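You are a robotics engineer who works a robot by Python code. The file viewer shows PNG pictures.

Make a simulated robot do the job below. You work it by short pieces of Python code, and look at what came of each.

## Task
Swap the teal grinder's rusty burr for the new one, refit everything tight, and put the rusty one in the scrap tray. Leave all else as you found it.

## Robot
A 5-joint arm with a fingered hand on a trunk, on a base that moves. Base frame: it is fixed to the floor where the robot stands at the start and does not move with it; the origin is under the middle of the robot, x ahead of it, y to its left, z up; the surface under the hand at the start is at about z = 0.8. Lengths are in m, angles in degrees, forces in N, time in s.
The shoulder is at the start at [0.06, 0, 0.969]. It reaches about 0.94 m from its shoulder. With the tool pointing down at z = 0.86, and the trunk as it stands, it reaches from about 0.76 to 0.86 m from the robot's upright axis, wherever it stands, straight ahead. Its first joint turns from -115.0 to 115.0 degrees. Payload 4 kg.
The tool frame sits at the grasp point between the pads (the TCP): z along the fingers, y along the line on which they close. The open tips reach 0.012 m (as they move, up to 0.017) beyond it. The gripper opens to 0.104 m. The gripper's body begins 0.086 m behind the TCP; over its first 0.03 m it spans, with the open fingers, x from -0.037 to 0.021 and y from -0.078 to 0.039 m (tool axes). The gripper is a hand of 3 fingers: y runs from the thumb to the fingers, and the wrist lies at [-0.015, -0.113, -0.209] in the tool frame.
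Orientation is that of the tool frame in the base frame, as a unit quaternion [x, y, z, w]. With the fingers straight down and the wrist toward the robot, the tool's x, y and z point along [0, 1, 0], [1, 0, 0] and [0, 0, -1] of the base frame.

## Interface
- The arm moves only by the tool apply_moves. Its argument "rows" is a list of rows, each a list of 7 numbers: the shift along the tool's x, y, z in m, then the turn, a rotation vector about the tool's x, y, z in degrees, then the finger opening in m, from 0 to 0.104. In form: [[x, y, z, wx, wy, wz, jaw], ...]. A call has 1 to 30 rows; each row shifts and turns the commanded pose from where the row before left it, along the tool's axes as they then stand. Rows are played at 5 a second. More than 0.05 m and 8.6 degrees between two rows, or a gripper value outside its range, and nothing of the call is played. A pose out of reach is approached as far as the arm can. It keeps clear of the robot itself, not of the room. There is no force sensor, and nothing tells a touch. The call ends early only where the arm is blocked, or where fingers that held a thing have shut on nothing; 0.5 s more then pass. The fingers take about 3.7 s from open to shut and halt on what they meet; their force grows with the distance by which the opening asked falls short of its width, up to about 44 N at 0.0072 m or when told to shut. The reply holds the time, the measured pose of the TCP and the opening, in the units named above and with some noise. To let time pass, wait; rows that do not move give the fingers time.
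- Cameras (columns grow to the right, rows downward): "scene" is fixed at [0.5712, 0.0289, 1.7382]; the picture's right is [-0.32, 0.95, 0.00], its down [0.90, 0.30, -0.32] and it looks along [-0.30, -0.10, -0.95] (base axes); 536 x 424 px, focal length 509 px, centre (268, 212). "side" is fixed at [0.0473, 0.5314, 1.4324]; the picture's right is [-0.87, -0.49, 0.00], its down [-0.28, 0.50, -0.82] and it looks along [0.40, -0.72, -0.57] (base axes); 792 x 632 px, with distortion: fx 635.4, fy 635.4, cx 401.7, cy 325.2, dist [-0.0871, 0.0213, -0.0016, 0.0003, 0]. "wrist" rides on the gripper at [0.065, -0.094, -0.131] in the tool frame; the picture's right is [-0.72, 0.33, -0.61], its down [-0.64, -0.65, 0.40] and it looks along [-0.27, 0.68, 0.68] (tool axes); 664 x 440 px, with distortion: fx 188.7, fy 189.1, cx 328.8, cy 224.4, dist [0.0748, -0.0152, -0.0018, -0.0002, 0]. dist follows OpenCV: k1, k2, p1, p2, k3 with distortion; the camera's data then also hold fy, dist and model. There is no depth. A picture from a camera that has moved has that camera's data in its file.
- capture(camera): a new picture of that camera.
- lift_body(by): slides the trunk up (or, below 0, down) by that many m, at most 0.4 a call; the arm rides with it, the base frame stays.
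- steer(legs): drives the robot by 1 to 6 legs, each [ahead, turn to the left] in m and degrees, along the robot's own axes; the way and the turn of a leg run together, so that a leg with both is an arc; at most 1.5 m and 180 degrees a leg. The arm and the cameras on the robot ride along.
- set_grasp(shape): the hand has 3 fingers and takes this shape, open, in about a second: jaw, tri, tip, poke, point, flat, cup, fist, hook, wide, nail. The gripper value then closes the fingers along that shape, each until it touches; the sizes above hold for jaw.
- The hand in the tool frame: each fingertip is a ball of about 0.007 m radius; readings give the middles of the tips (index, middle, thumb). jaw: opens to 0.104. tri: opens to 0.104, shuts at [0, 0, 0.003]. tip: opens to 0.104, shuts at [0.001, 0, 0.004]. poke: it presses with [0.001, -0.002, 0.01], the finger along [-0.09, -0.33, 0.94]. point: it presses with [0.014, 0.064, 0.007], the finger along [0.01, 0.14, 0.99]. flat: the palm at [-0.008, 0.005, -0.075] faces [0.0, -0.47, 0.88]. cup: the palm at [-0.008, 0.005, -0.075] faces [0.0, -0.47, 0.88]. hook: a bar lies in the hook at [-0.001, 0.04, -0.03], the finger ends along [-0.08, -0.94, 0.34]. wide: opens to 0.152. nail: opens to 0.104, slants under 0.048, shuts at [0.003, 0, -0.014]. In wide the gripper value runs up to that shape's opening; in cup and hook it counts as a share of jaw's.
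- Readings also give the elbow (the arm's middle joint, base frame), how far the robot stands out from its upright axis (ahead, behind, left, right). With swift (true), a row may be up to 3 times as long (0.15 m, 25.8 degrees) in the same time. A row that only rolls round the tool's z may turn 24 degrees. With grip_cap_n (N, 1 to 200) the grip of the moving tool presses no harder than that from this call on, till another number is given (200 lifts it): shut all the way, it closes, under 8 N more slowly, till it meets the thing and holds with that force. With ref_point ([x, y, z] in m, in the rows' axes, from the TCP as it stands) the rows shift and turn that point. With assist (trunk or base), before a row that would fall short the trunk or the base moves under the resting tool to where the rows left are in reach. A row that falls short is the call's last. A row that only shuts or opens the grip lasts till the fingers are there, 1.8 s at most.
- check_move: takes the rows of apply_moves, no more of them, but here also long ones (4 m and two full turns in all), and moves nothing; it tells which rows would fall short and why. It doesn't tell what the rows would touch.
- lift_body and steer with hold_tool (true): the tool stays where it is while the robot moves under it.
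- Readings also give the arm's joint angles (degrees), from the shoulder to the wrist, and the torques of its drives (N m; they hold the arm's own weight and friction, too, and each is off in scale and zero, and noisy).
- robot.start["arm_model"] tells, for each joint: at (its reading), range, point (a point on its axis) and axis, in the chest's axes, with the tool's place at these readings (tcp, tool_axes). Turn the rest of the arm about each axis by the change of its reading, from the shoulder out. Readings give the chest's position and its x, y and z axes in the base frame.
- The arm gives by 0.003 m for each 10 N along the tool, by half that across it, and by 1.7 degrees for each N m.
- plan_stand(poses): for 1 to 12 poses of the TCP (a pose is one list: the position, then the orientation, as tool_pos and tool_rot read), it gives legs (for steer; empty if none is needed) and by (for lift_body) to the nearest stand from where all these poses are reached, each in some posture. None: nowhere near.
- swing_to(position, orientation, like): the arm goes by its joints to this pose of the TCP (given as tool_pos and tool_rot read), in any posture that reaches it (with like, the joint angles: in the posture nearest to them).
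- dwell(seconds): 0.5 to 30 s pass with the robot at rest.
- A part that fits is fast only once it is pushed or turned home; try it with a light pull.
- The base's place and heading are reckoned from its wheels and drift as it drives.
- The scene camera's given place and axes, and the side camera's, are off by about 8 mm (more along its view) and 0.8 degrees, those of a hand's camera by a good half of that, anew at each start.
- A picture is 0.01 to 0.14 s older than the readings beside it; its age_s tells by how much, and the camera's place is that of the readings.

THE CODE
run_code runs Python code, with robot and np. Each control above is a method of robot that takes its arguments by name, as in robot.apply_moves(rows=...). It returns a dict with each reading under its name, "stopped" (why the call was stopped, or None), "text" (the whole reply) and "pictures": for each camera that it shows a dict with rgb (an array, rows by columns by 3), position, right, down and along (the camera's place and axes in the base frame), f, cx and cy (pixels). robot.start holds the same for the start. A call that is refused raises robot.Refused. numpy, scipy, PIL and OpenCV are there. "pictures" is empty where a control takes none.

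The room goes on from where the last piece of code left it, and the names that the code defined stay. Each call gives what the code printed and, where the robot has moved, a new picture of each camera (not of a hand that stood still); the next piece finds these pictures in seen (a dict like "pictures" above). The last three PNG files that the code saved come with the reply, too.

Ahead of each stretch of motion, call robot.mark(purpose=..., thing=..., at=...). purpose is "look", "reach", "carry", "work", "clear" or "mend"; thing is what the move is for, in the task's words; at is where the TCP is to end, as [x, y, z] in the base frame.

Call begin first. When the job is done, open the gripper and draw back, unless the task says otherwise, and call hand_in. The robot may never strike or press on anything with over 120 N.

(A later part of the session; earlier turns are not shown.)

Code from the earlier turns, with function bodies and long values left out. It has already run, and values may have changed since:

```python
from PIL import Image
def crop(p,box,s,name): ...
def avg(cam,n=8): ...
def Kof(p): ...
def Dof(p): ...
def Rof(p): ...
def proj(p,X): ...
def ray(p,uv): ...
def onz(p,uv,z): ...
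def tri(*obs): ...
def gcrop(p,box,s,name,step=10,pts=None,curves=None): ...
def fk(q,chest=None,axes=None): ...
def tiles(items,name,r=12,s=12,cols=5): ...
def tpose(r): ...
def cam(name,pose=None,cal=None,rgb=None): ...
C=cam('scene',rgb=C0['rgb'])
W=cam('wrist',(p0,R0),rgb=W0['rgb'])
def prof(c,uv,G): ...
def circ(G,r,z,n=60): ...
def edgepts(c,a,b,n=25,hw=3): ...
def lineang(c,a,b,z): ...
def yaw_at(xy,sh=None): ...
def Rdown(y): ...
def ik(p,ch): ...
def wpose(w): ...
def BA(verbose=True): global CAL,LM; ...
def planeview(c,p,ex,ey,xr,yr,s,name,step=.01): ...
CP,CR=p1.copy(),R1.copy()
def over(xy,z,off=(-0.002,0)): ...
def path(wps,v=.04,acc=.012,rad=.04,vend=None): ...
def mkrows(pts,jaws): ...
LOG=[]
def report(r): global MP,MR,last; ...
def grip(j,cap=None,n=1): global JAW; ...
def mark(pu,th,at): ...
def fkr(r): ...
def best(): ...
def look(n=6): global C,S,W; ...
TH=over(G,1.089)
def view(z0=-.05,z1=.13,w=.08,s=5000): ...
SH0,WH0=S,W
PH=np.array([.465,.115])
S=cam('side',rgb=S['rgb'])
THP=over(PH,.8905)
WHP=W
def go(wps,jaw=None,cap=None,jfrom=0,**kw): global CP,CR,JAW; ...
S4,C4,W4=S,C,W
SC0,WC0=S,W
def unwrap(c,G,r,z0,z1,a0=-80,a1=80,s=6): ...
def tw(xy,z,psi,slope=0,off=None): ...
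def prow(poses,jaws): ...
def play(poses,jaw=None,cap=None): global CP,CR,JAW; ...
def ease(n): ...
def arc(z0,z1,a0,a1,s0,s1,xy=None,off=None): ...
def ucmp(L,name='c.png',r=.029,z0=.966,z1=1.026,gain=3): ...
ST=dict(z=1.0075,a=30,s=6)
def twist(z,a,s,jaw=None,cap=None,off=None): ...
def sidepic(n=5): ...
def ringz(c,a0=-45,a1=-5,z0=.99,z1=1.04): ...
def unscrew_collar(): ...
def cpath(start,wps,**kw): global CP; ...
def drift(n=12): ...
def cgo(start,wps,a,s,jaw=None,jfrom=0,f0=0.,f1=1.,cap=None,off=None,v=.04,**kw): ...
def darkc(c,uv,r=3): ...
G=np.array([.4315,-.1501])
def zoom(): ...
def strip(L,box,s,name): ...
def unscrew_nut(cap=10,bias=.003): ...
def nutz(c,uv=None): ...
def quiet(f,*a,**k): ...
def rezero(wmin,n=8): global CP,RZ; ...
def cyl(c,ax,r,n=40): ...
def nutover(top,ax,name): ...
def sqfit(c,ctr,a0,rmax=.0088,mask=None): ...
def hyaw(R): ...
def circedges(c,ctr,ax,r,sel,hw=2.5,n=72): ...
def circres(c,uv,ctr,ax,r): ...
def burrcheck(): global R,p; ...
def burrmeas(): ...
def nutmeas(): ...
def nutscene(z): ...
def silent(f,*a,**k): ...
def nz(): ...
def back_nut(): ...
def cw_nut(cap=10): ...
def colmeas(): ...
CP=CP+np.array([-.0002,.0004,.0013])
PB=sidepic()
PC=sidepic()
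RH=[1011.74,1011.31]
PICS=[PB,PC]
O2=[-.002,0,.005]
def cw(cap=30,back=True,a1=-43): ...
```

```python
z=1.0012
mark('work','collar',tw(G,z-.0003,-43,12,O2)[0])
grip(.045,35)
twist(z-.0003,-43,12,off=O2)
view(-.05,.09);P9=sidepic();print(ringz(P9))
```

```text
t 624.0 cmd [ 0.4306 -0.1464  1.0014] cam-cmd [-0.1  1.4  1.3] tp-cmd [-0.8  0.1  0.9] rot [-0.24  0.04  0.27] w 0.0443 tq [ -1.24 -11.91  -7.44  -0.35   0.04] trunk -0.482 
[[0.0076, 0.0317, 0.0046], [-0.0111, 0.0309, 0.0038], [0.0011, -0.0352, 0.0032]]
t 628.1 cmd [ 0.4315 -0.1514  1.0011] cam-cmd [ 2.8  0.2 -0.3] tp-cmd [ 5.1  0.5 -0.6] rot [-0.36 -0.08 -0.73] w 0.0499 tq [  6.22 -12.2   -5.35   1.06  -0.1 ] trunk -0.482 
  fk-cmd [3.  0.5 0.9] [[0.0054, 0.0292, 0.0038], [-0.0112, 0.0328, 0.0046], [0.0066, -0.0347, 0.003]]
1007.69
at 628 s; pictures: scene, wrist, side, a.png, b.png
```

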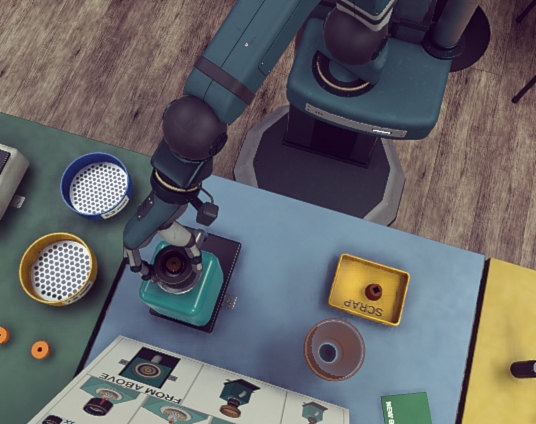

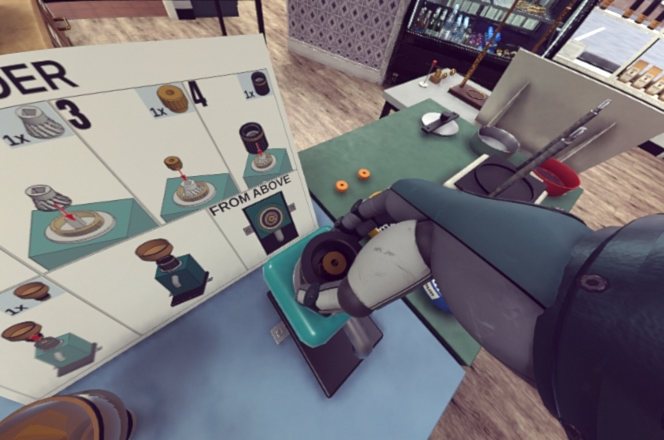

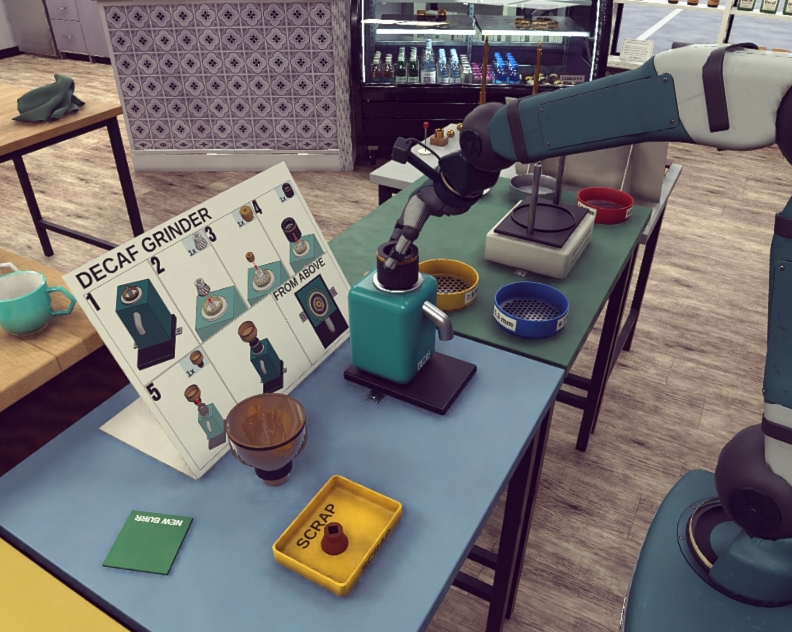

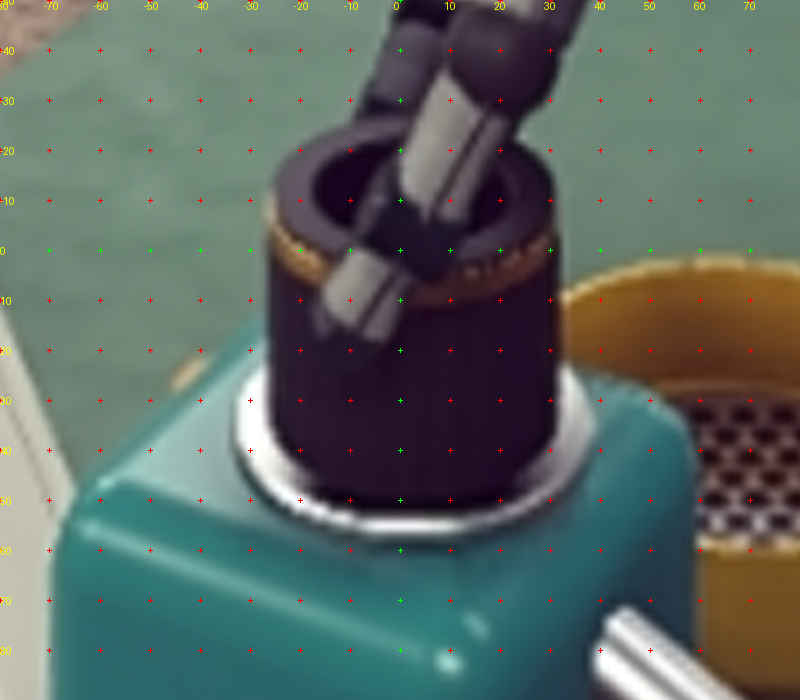

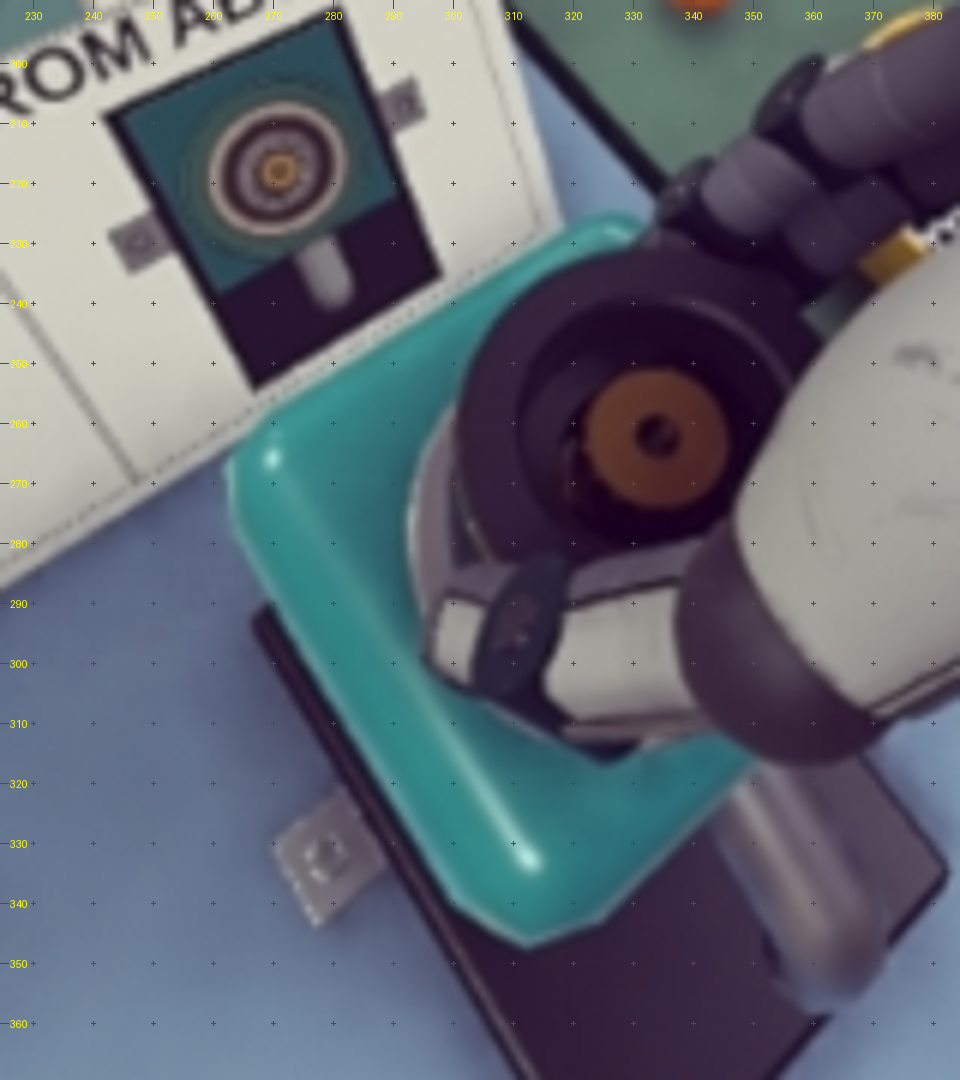

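```python
for a0,a1 in ((-60,-40),(-45,-5),(-45,-25),(-35,-15),(5,45),(20,50)):
    print(a0,a1,[ringz(c,a0,a1) for c in (S4,SC0,PICS[-2],PICS[-1],P9)])
ucmp([S4,PICS[-1],P9])
```

```text
-60 -40 [1007.83, 1007.82, 1011.93, 1008.0, 1008.14]
-45 -5 [1007.72, 1007.73, 1008.43, 1008.0, 1007.69]
-45 -25 [1007.72, 1007.73, 1008.38, 1008.04, 1007.61]
-35 -15 [1007.69, 1007.7, 1008.36, 1008.04, 1007.36]
5 45 [1022.7, 1022.31, 1008.99, 1022.52, 1007.96]
20 50 [1008.25, 1023.76, 1009.57, 1008.84, 1008.11]
at 628 s; pictures: c.png
```

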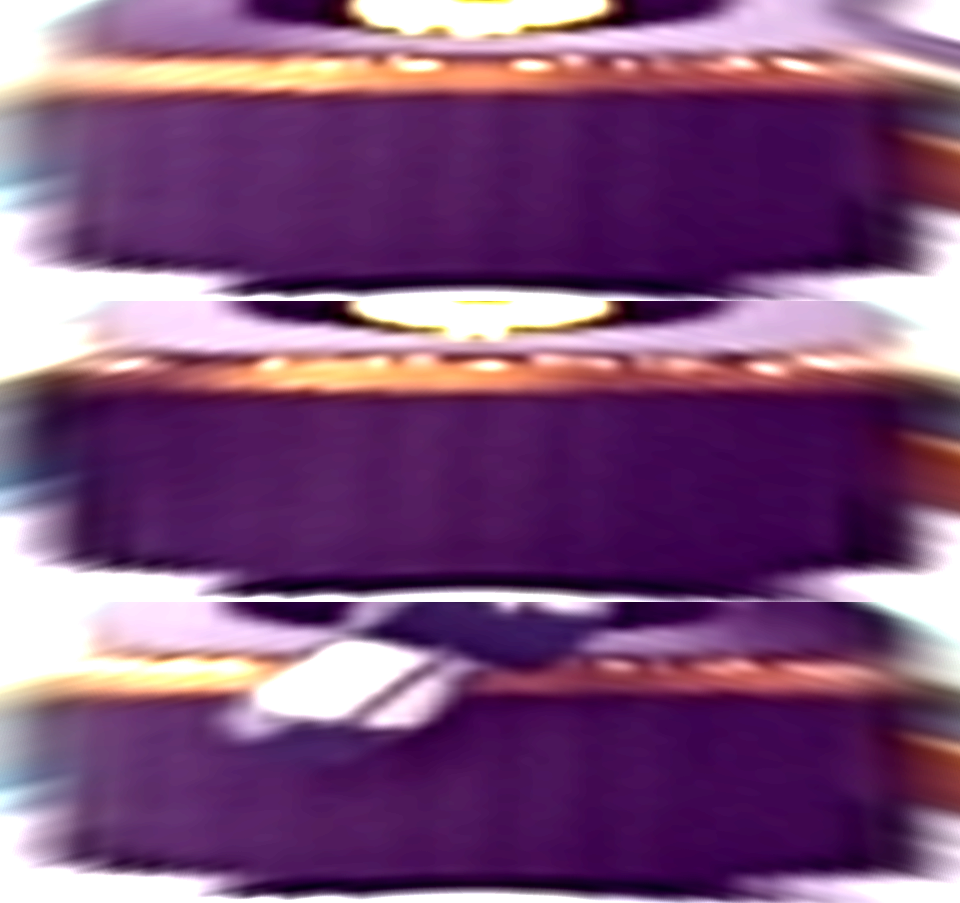

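```python
grip(.072)
mark('work','collar',tw(G,1.001,32,8,O2)[0])
twist(1.001,32,8,off=O2)
P10=sidepic(10)
for a0,a1 in ((-60,-40),(-45,-5),(-45,-25),(-35,-15)):
    print(a0,a1,[ringz(c,a0,a1) for c in (S4,SC0,PICS[-1],P10)])
ucmp([S4,PICS[-1],P10])
```

```text
t 629.3 cmd [ 0.4315 -0.1514  1.0011] cam-cmd [-0.3 -2.9  1.5] tp-cmd [0.4 0.5 1. ] rot [-0.05  0.05  0.06] w 0.0739 tq [ -0.38 -11.89  -7.54  -0.44  -0.01] trunk -0.482 
[[0.0052, 0.0435, 0.0042], [-0.0104, 0.0432, 0.0039], [0.0012, -0.0444, 0.003]]
t 633.0 cmd [ 0.4312 -0.1465  1.    ] cam-cmd [0.  0.7 1.7] tp-cmd [-0.2 -0.7  1.1] rot [-0.08 -0.04 -0.11] w 0.0738 tq [ -0.35 -13.23  -7.62  -0.38   0.01] trunk -0.482 
  fk-cmd [0.4 0.4 0.5] [[0.0052, 0.0435, 0.0042], [-0.0104, 0.0432, 0.0039], [0.0006, -0.0441, 0.003]]
-60 -40 [1007.83, 1007.82, 1008.0, 1008.16]
-45 -5 [1007.72, 1007.73, 1008.0, 1007.73]
-45 -25 [1007.72, 1007.73, 1008.04, 1007.72]
-35 -15 [1007.69, 1007.7, 1008.04, 1007.69]
at 633 s; pictures: scene, wrist, side, c.png
```

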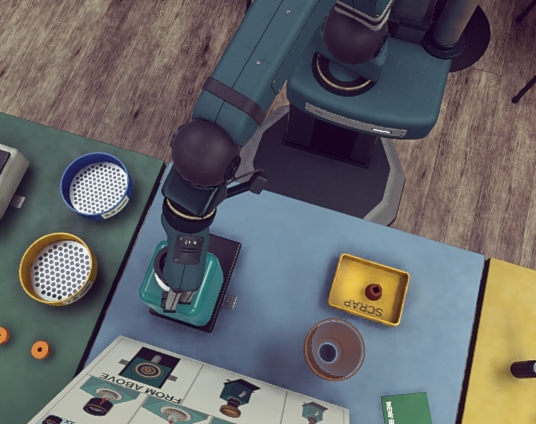

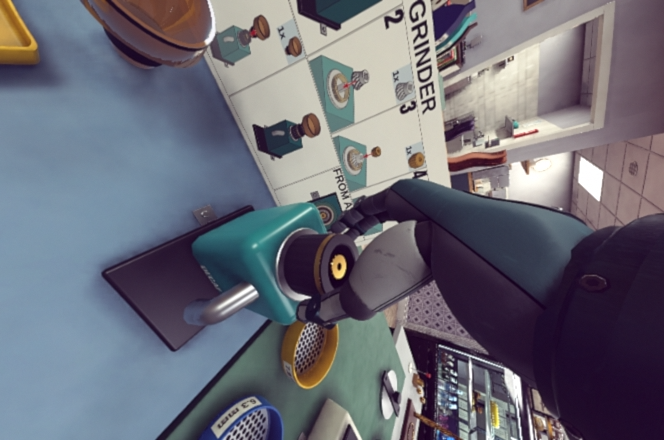

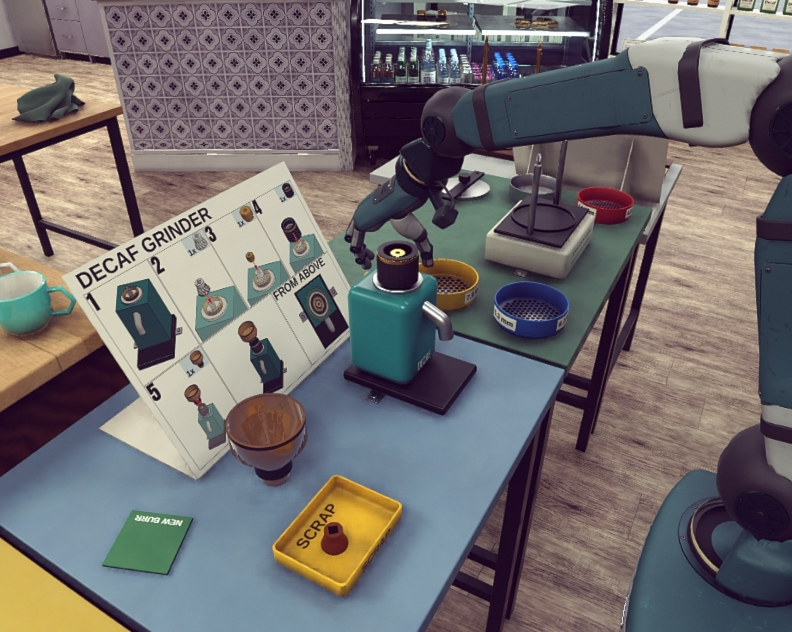

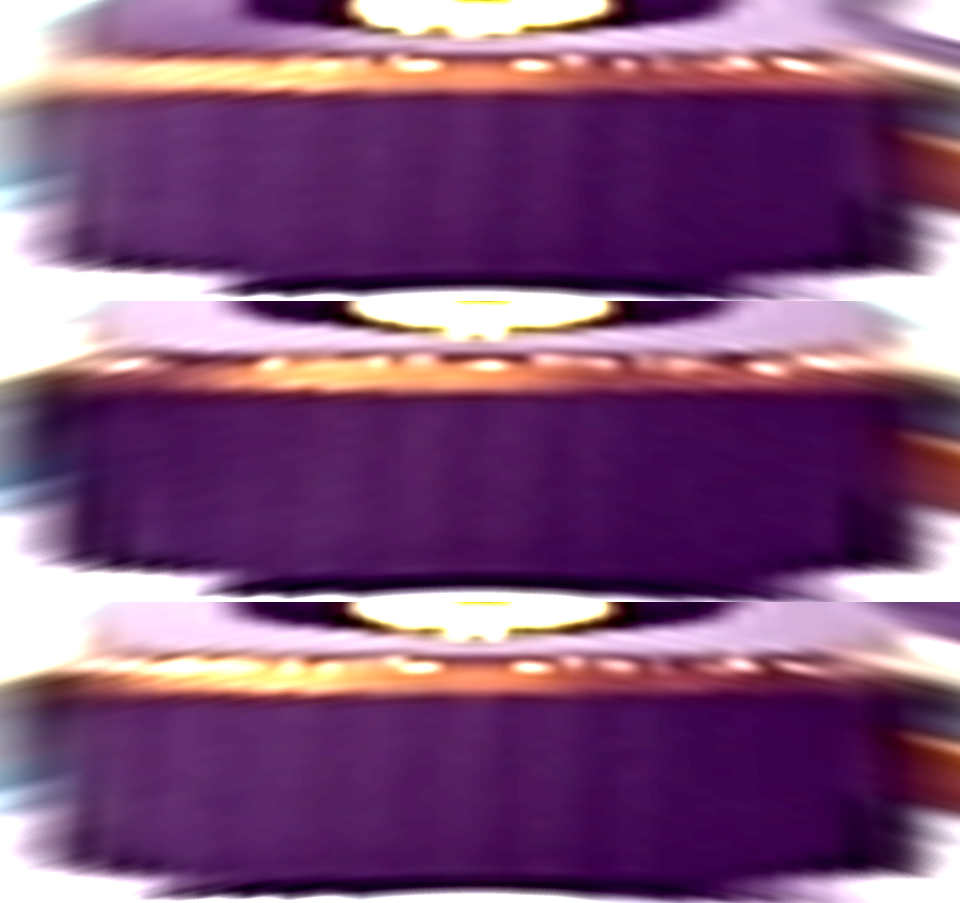

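```python
mark('work','collar',tw(G,1.0005,0,4,O2)[0])
grip(.045,38)
twist(1.0005,0,4,off=O2)
P11=sidepic(10)
mark('clear','collar',CP)
grip(.075)
P12=sidepic(10)
print([ringz(c) for c in (P10,P11,P12)])
ucmp([P10,P11,P12])
print(PH,THP,TH)
```

```text
t 634.3 cmd [ 0.4312 -0.1465  1.    ] cam-cmd [ 1.  -1.   1.4] tp-cmd [ 1.6 -1.4  0.8] rot [-0.21  0.07  0.08] w 0.0433 tq [ -0.93 -12.97  -7.1   -0.05   0.03] trunk -0.482 
[[0.0073, 0.0312, 0.004], [-0.011, 0.0303, 0.0038], [0.0009, -0.035, 0.0033]]
t 636.2 cmd [ 0.4324 -0.1483  1.0005] cam-cmd [2.8 4.7 1.4] tp-cmd [2.9 5.7 1.2] rot [-0.19  0.05 -0.45] w 0.0475 tq [  6.92 -13.8   -6.8   -0.08  -0.25] trunk -0.482 
  fk-cmd [2.6 3.7 0.5] [[0.0055, 0.0294, 0.0046], [-0.0113, 0.032, 0.0033], [0.0048, -0.0346, 0.0032]]
t 637.5 cmd [ 0.4324 -0.1483  1.0005] cam-cmd [-1.6  0.3  1.4] tp-cmd [0.4 0.  0.9] rot [-0.05  0.09  0.03] w 0.0757 tq [  0.78 -12.61  -7.73  -0.36  -0.02] trunk -0.482 
[[0.0059, 0.0444, 0.0035], [-0.011, 0.0455, 0.0042], [0.0014, -0.0456, 0.0033]]
[1007.73, 1007.73, 1007.71]
[0.465 0.115] [0.4646 0.117  0.8905] [ 0.432  -0.1487  1.089 ]
at 637 s; pictures: scene, wrist, side, c.png
```

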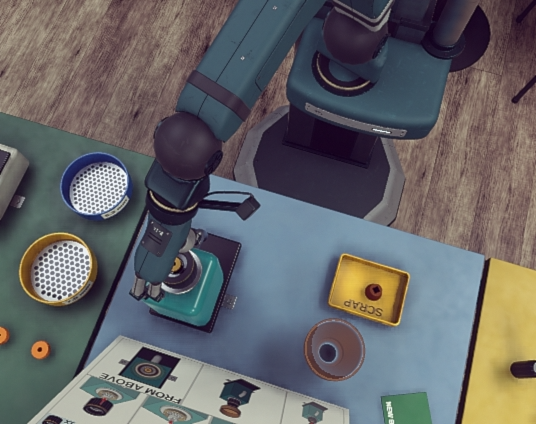

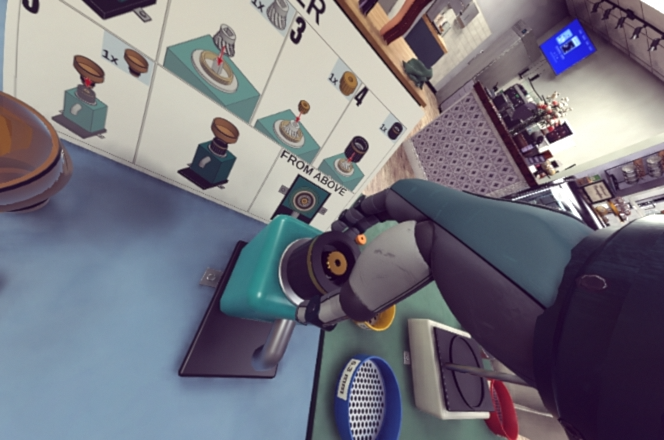

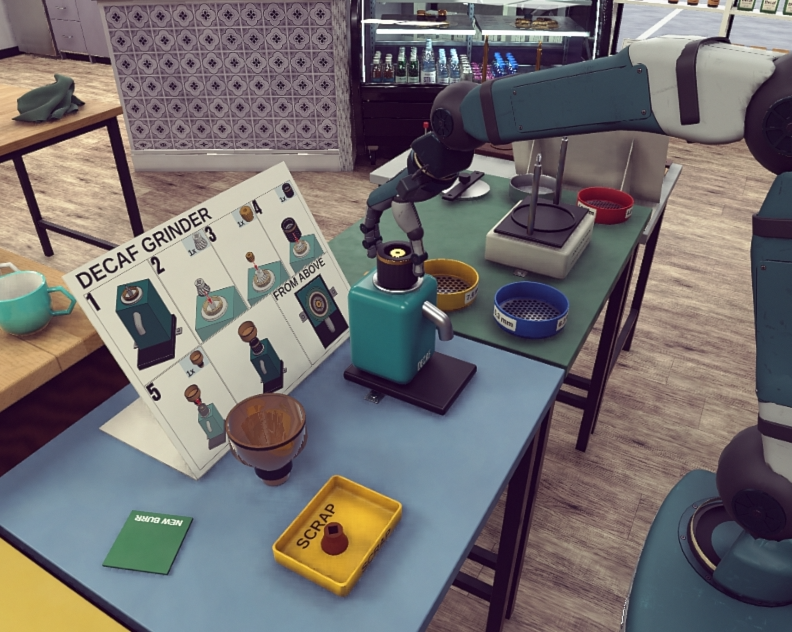

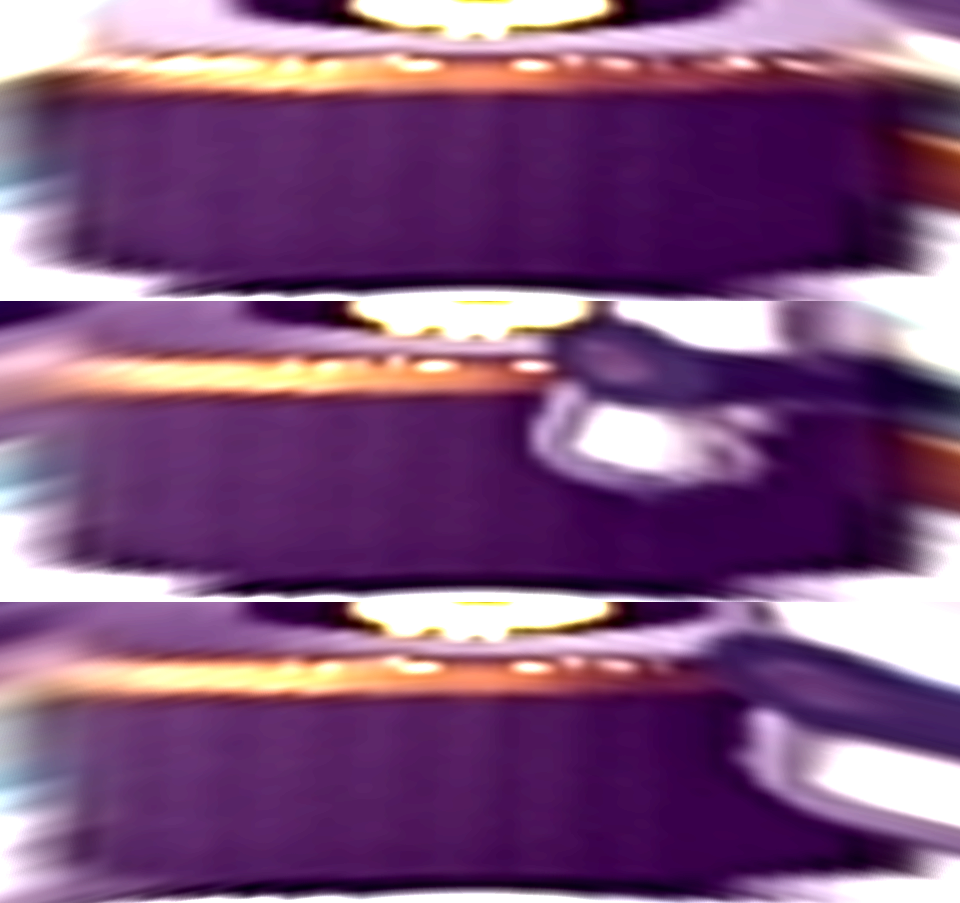

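```python
look()
cs=[circ(PH,.0485,.9005),circ(PH,.017,.8005),circ(PH,.024,.8185)]
ims=[]
for c,r_ in ((S,60),(C,45)):
    u,v=np.round(proj(c,np.r_[PH,.86])[0]).astype(int);ims.append(gcrop(c,(u-r_,v-r_,u+r_,v+r_),360/r_,'/tmp/t.jpg',curves=[proj(c,x) for x in cs]))
out=Image.new('RGB',(1445,720))
for i,im in enumerate(ims): out.paste(im,(i*723,0))
out.save('c.png')
for cp,mp,mr,r in LOG[:12]: print(r['time_s'],cp,np.round((mp-cp)*1000,1),np.round((fkr(r)[0]-cp)*1000,1),r['width'],r['joint torques'],r['fingertips'])
```

```text
2.3 [0.413  0.0148 1.1868] [-0.3  0.5  3.9] [-0.4  1.1  2.6] 0.1506 [0.02, -10.25, 0.01, -7.36, -0.01, -0.53, 0.02] [[0.0064, 0.0815, -0.0133], [-0.0113, 0.0824, -0.0125], [-0.001, -0.0832, -0.0135]]
4.5 [ 0.4316 -0.1503  1.118 ] [-0.6  0.   1.5] [-1.  1.  2.] 0.1217 [-0.44, -11.37, 0.01, -7.56, -0.02, -0.56, 0.07] [[0.0061, 0.0656, -0.0021], [-0.0111, 0.0675, -0.0004], [-0.0001, -0.0688, -0.0017]]
5.7 [ 0.432  -0.1487  1.089 ] [-0.5  0.2 -1.1] [ 0.3 -0.2 -1.1] 0.1217 [-0.08, -11.87, -0.05, -7.65, -0.04, -0.54, 0.04] [[0.0061, 0.0656, -0.0021], [-0.0111, 0.0675, -0.0004], [-0.0001, -0.0688, -0.0017]]
7.2 [ 0.432  -0.1487  1.089 ] [-0.4  0.5 -0.5] [-0.2 -0.  -0.4] 0.0882 [0.48, -10.72, 0.02, -7.18, -0.04, -0.31, -0.03] [[0.0067, 0.049, 0.0043], [-0.011, 0.0499, 0.004], [-0.0002, -0.0543, 0.003]]
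8.3 [ 0.432  -0.1487  1.098 ] [-0.2 -0.3  0.1] [ 0.1 -0.1 -1. ] 0.0882 [0.03, -12.09, -0.08, -8.26, -0.04, -0.51, 0.04] [[0.0067, 0.049, 0.0043], [-0.011, 0.0499, 0.004], [-0.0002, -0.0543, 0.003]]
11.6 [0.4646 0.117  0.915 ] [-0.8 -0.5  1.6] [-0.  -0.2 -0.2] 0.0955 [0.15, -15.74, 0.07, -7.15, -0.05, -0.6, 0.04] [[0.0067, 0.049, 0.0043], [-0.011, 0.0499, 0.004], [-0.0003, -0.0544, 0.0034]]
12.9 [0.4646 0.117  0.8905] [0.5 0.2 0.6] [ 1.  -0.   0.2] 0.0955 [-0.09, -14.62, 0.05, -6.62, -0.01, -0.31, 0.02] [[0.0067, 0.049, 0.0043], [-0.011, 0.0499, 0.004], [0.0008, -0.0553, 0.0035]]
14.3 [0.4646 0.117  0.8905] [0.5 0.1 0.2] [ 0.4 -0.1 -0.5] 0.1169 [0.03, -15.12, 0.01, -6.77, -0.02, -0.48, 0.03] [[0.0064, 0.0659, -0.0011], [-0.0123, 0.0666, 0.0002], [0.001, -0.0653, -0.0026]]
17.5 [ 0.432  -0.1487  1.04  ] [ 0.  -1.2  1.2] [ 0.7  0.7 -0.1] 0.08 [0.19, -12.83, 0.06, -7.55, -0.04, -0.53, -0.01] [[0.0059, 0.0475, 0.0037], [-0.0109, 0.0469, 0.0037], [-0.0006, -0.0474, 0.003]]
18.8 [ 0.432  -0.1487  1.004 ] [-0.7 -0.3  1.3] [-0.6  0.1 -0.4] 0.08 [-0.08, -11.88, -0.05, -7.01, 0.01, -0.52, 0.02] [[0.0059, 0.0475, 0.0037], [-0.0109, 0.0469, 0.0037], [-0.0006, -0.0474, 0.003]]
20.3 [ 0.432  -0.1487  1.004 ] [-0.7 -1.   0. ] [-0.3  0.  -0.2] 0.0438 [-0.17, -12.51, 0.05, -7.54, -0.04, -0.36, 0.0] [[0.0056, 0.0315, 0.0036], [-0.0111, 0.0312, 0.0041], [0.0002, -0.0343, 0.0034]]
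21.6 [ 0.432  -0.1487  1.013 ] [ 0.3 -2.8 -4.2] [-0.3 -0.9 -4.6] 0.0456 [0.06, -18.91, -0.09, -12.66, 0.0, -1.57, 0.12] [[0.0053, 0.031, 0.004], [-0.0115, 0.0294, 0.0038], [-0.0007, -0.035, 0.0031]]
at 637 s; pictures: c.png
```

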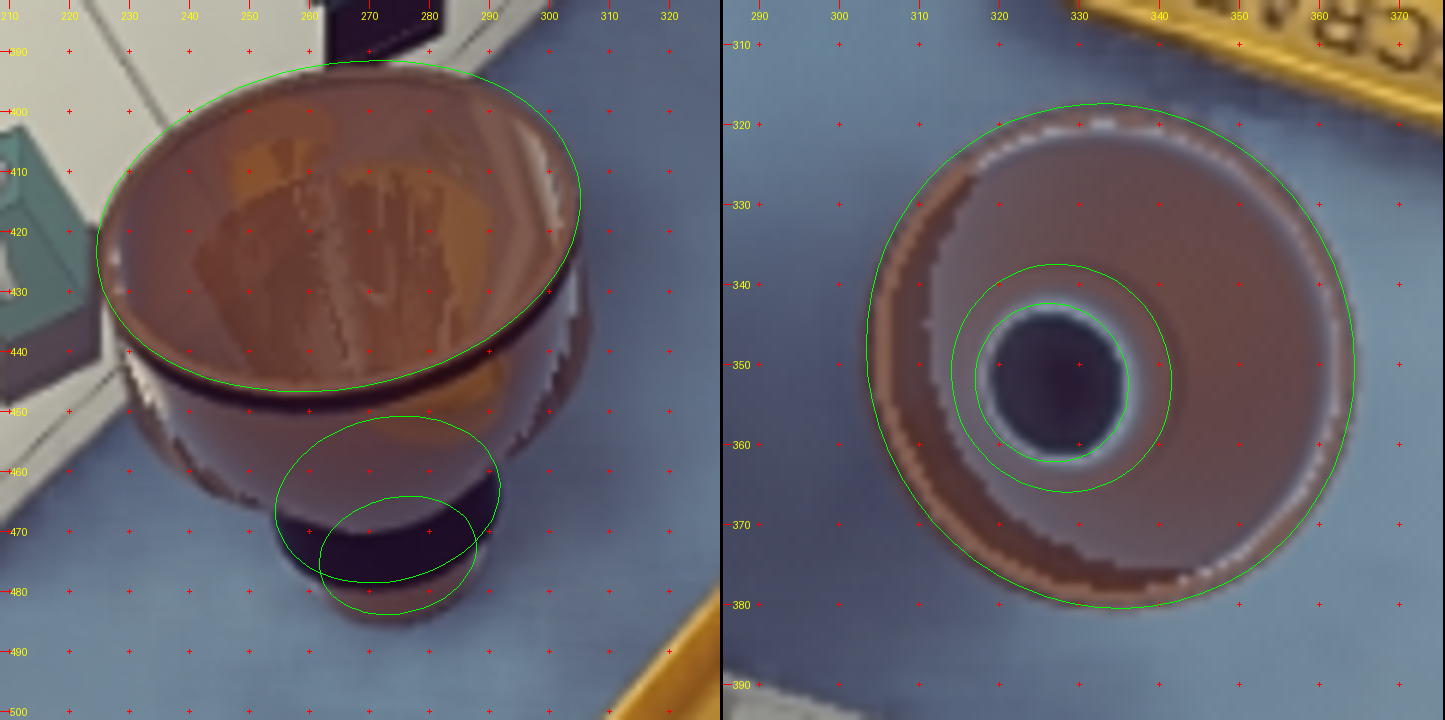

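```python
CP=CP+np.array([0,0,.0009])
mark('reach','hopper',THP)
go([over(G,1.06),over(PH,1.0),over(PH,.8895)],jaw=.12,rad=.035,vend=.008)
look();p,R=best();print((p-THP)*1000)
strip([WHP,W],(200,170,440,400),3,'c.png')
```

```text
t 640.9 cmd [0.4646 0.117  0.8895] cam-cmd [-0.2 -0.4  0.8] tp-cmd [1.  0.3 0.2] rot [-0.   -0.02 -0.  ] w 0.1187 tq [ -0.15 -14.99  -6.67  -0.5    0.06] trunk -0.482 
  fk-cmd [ 1.1  1.  -0.6] [[0.0062, 0.0673, -0.002], [-0.0114, 0.0674, -0.0012], [0.0001, -0.0665, -0.0024]]
[ 0.7952  0.5773 -1.1761]
at 641 s; pictures: scene, wrist, side, c.png
```

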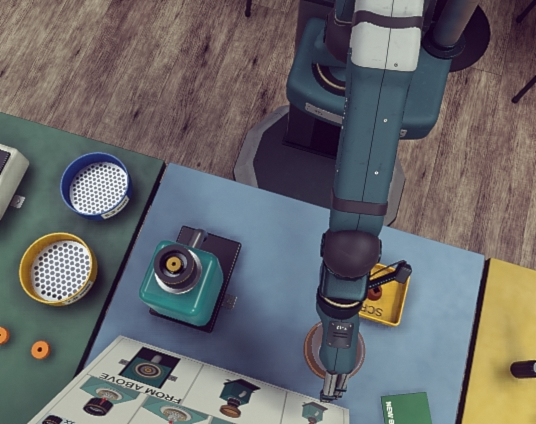

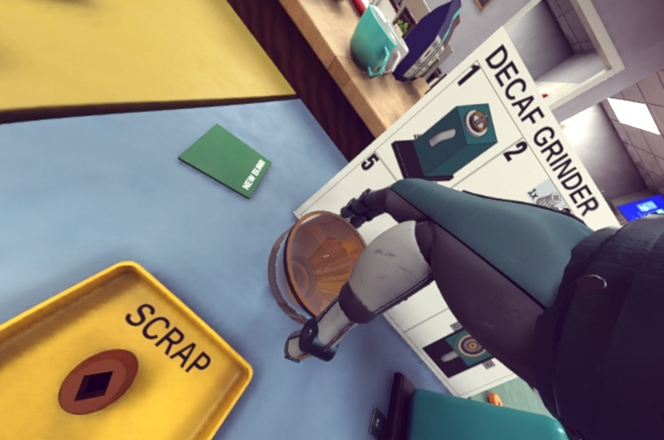

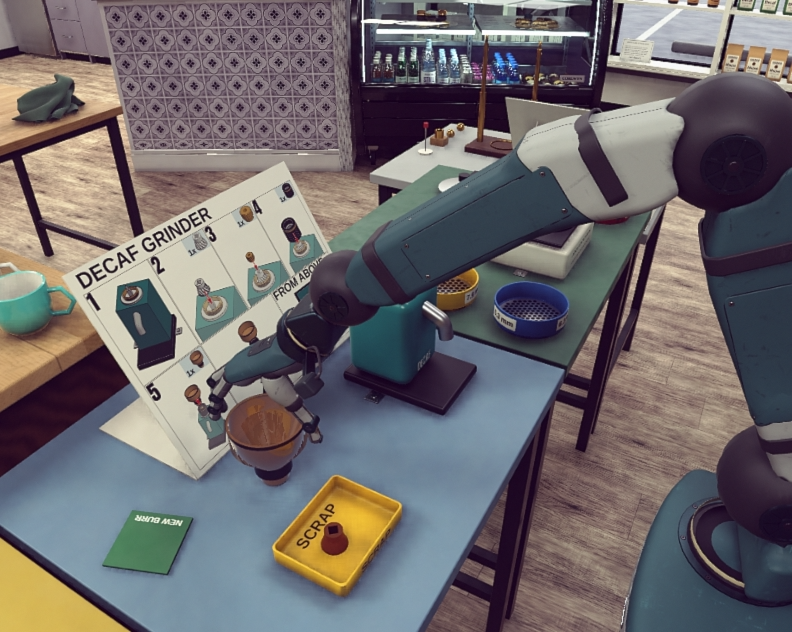

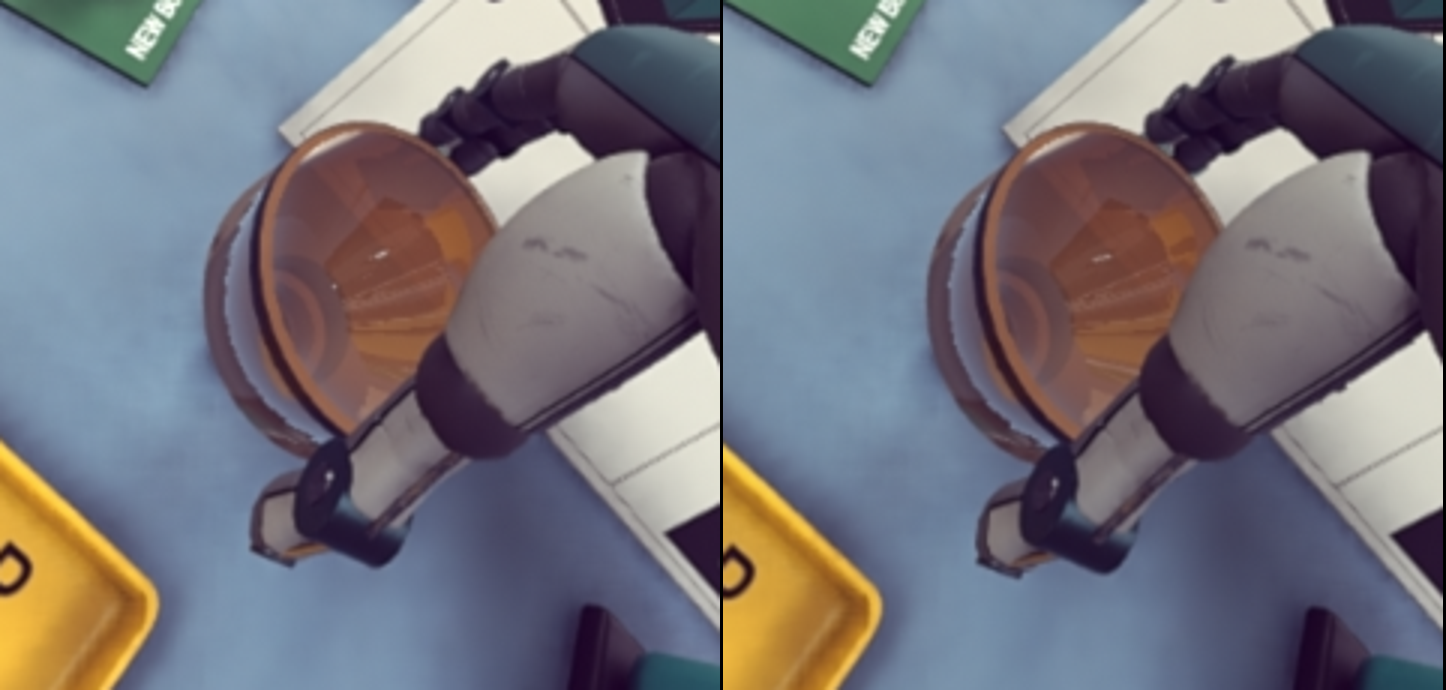

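```python
q=CP+CR@np.array([0,-.0012,0])
mark('reach','hopper',q)
play([(q,Rdown(yaw_at(q)))]*3,jaw=[.1,.08,.08],cap=30)
look();WH1=W
strip([WH0,W],(200,170,440,400),3,'c.png')
def hopmeas(zoff=-.0105):
    look();p,R=best();g=p+R@[-.002,-.001,zoff]
    ax=np.array([0,0,1.])
    cs=[cyl(g,ax,.0485),cyl(g-ax*.1,ax,.017),cyl(g-ax*.082,ax,.024)]
    ims=[]
    for c,r_ in ((S,60),(C,50)):
        u,v=np.round(proj(c,g-ax*.05)[0]).astype(int);ims.append(gcrop(c,(u-r_,v-r_,u+r_,v+r_),380/r_,'/tmp/t.jpg',curves=[proj(c,x) for x in cs]))
    out=Image.new('RGB',(1525,760))
    for i,im in enumerate(ims): out.paste(im,(i*763,0))
    out.save('d.png');print(g)
hopmeas()
```

```text
t 642.5 cmd [0.4635 0.1167 0.8895] cam-cmd [0.3 0.5 0.8] tp-cmd [1.2 0.9 1. ] rot [ 0.03 -0.03  0.03] w 0.0859 tq [  0.04 -15.09  -6.45  -0.49   0.01] trunk -0.482 
  fk-cmd [ 1.2  1.  -0.2] [[0.0059, 0.0466, 0.0042], [-0.0101, 0.0495, 0.0034], [0.0005, -0.055, 0.0033]]
[0.4639 0.1155 0.9003]
at 643 s; pictures: scene, wrist, side, c.png, d.png
```

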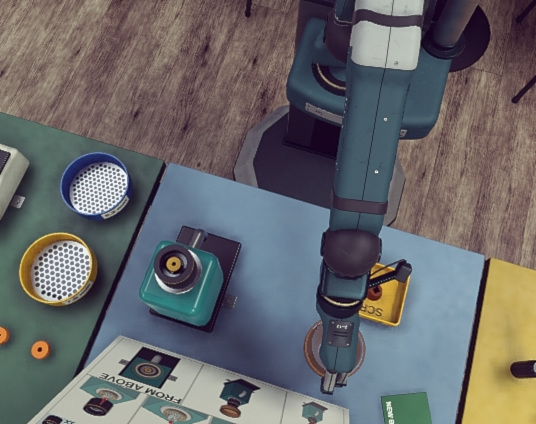

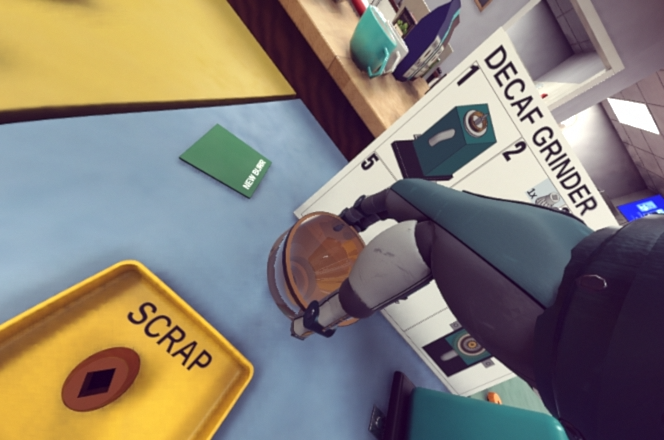

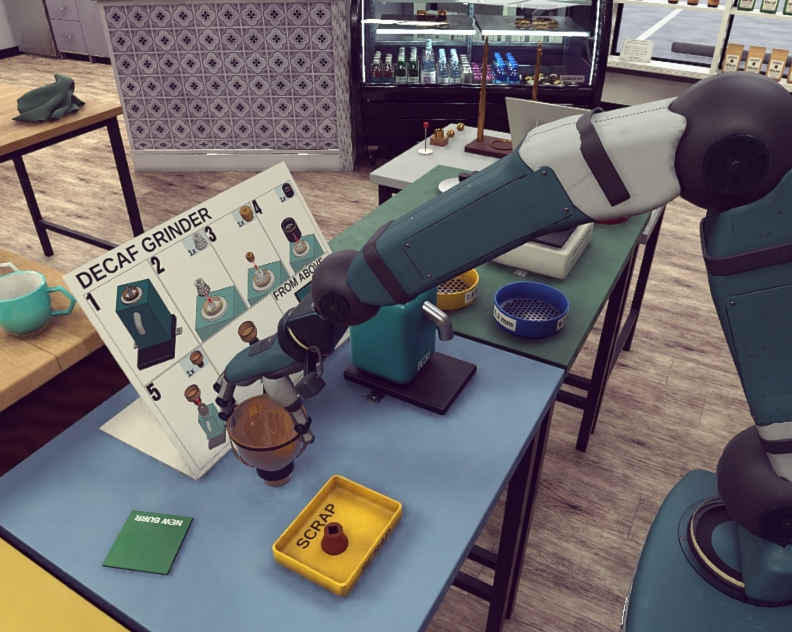

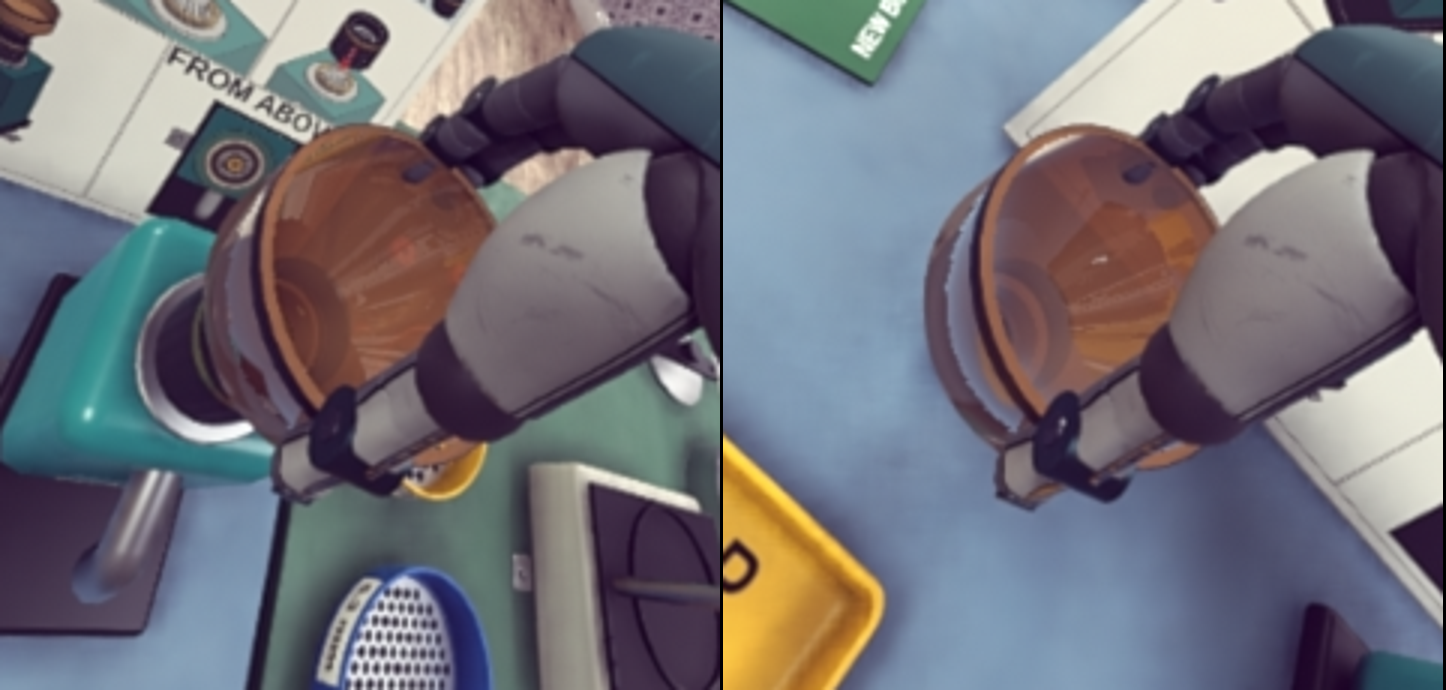

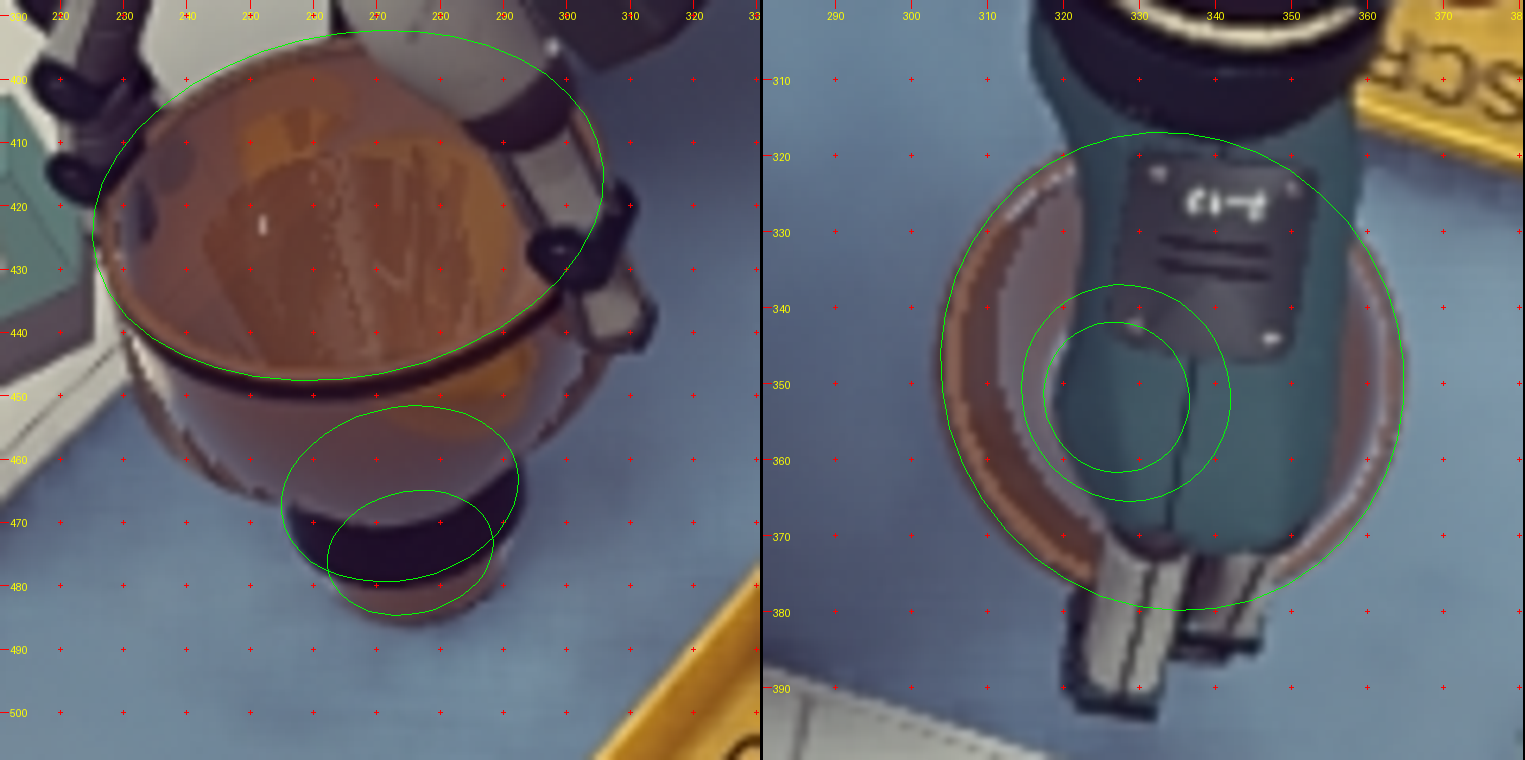

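```python
CP=CP+np.array([.0008,.0008,0])
OH=(-.0025,-.0018)
tgt=over(G,1.112,OH)
mark('carry','hopper',tgt)
go([np.r_[CP[:2],.97],[.442,-.06,1.155],over(G,1.155,OH),tgt],rad=.05,vend=.006)
hopmeas();WH2=W;SH2=S
strip([WH0,W],(200,170,440,400),3,'c.png')
strip([SH0,S],(350,180,450,300),7,'a.png')
```

```text
t 646.3 cmd [ 0.434  -0.1483  1.112 ] cam-cmd [-0.1 -2.1  0.9] tp-cmd [-0.6 -2.3 -0.1] rot [ 0.26 -0.05 -0.02] w 0.0939 tq [ -0.12 -12.07  -8.37  -0.49   0.05] trunk -0.482 
  fk-cmd [-0.  -1.2 -0. ] [[0.0061, 0.0478, 0.004], [-0.0115, 0.0495, 0.0044], [0.001, -0.0553, 0.0031]]
[ 0.4323 -0.1515  1.1227]
at 646 s; pictures: scene, wrist, side, d.png, c.png, a.png
```

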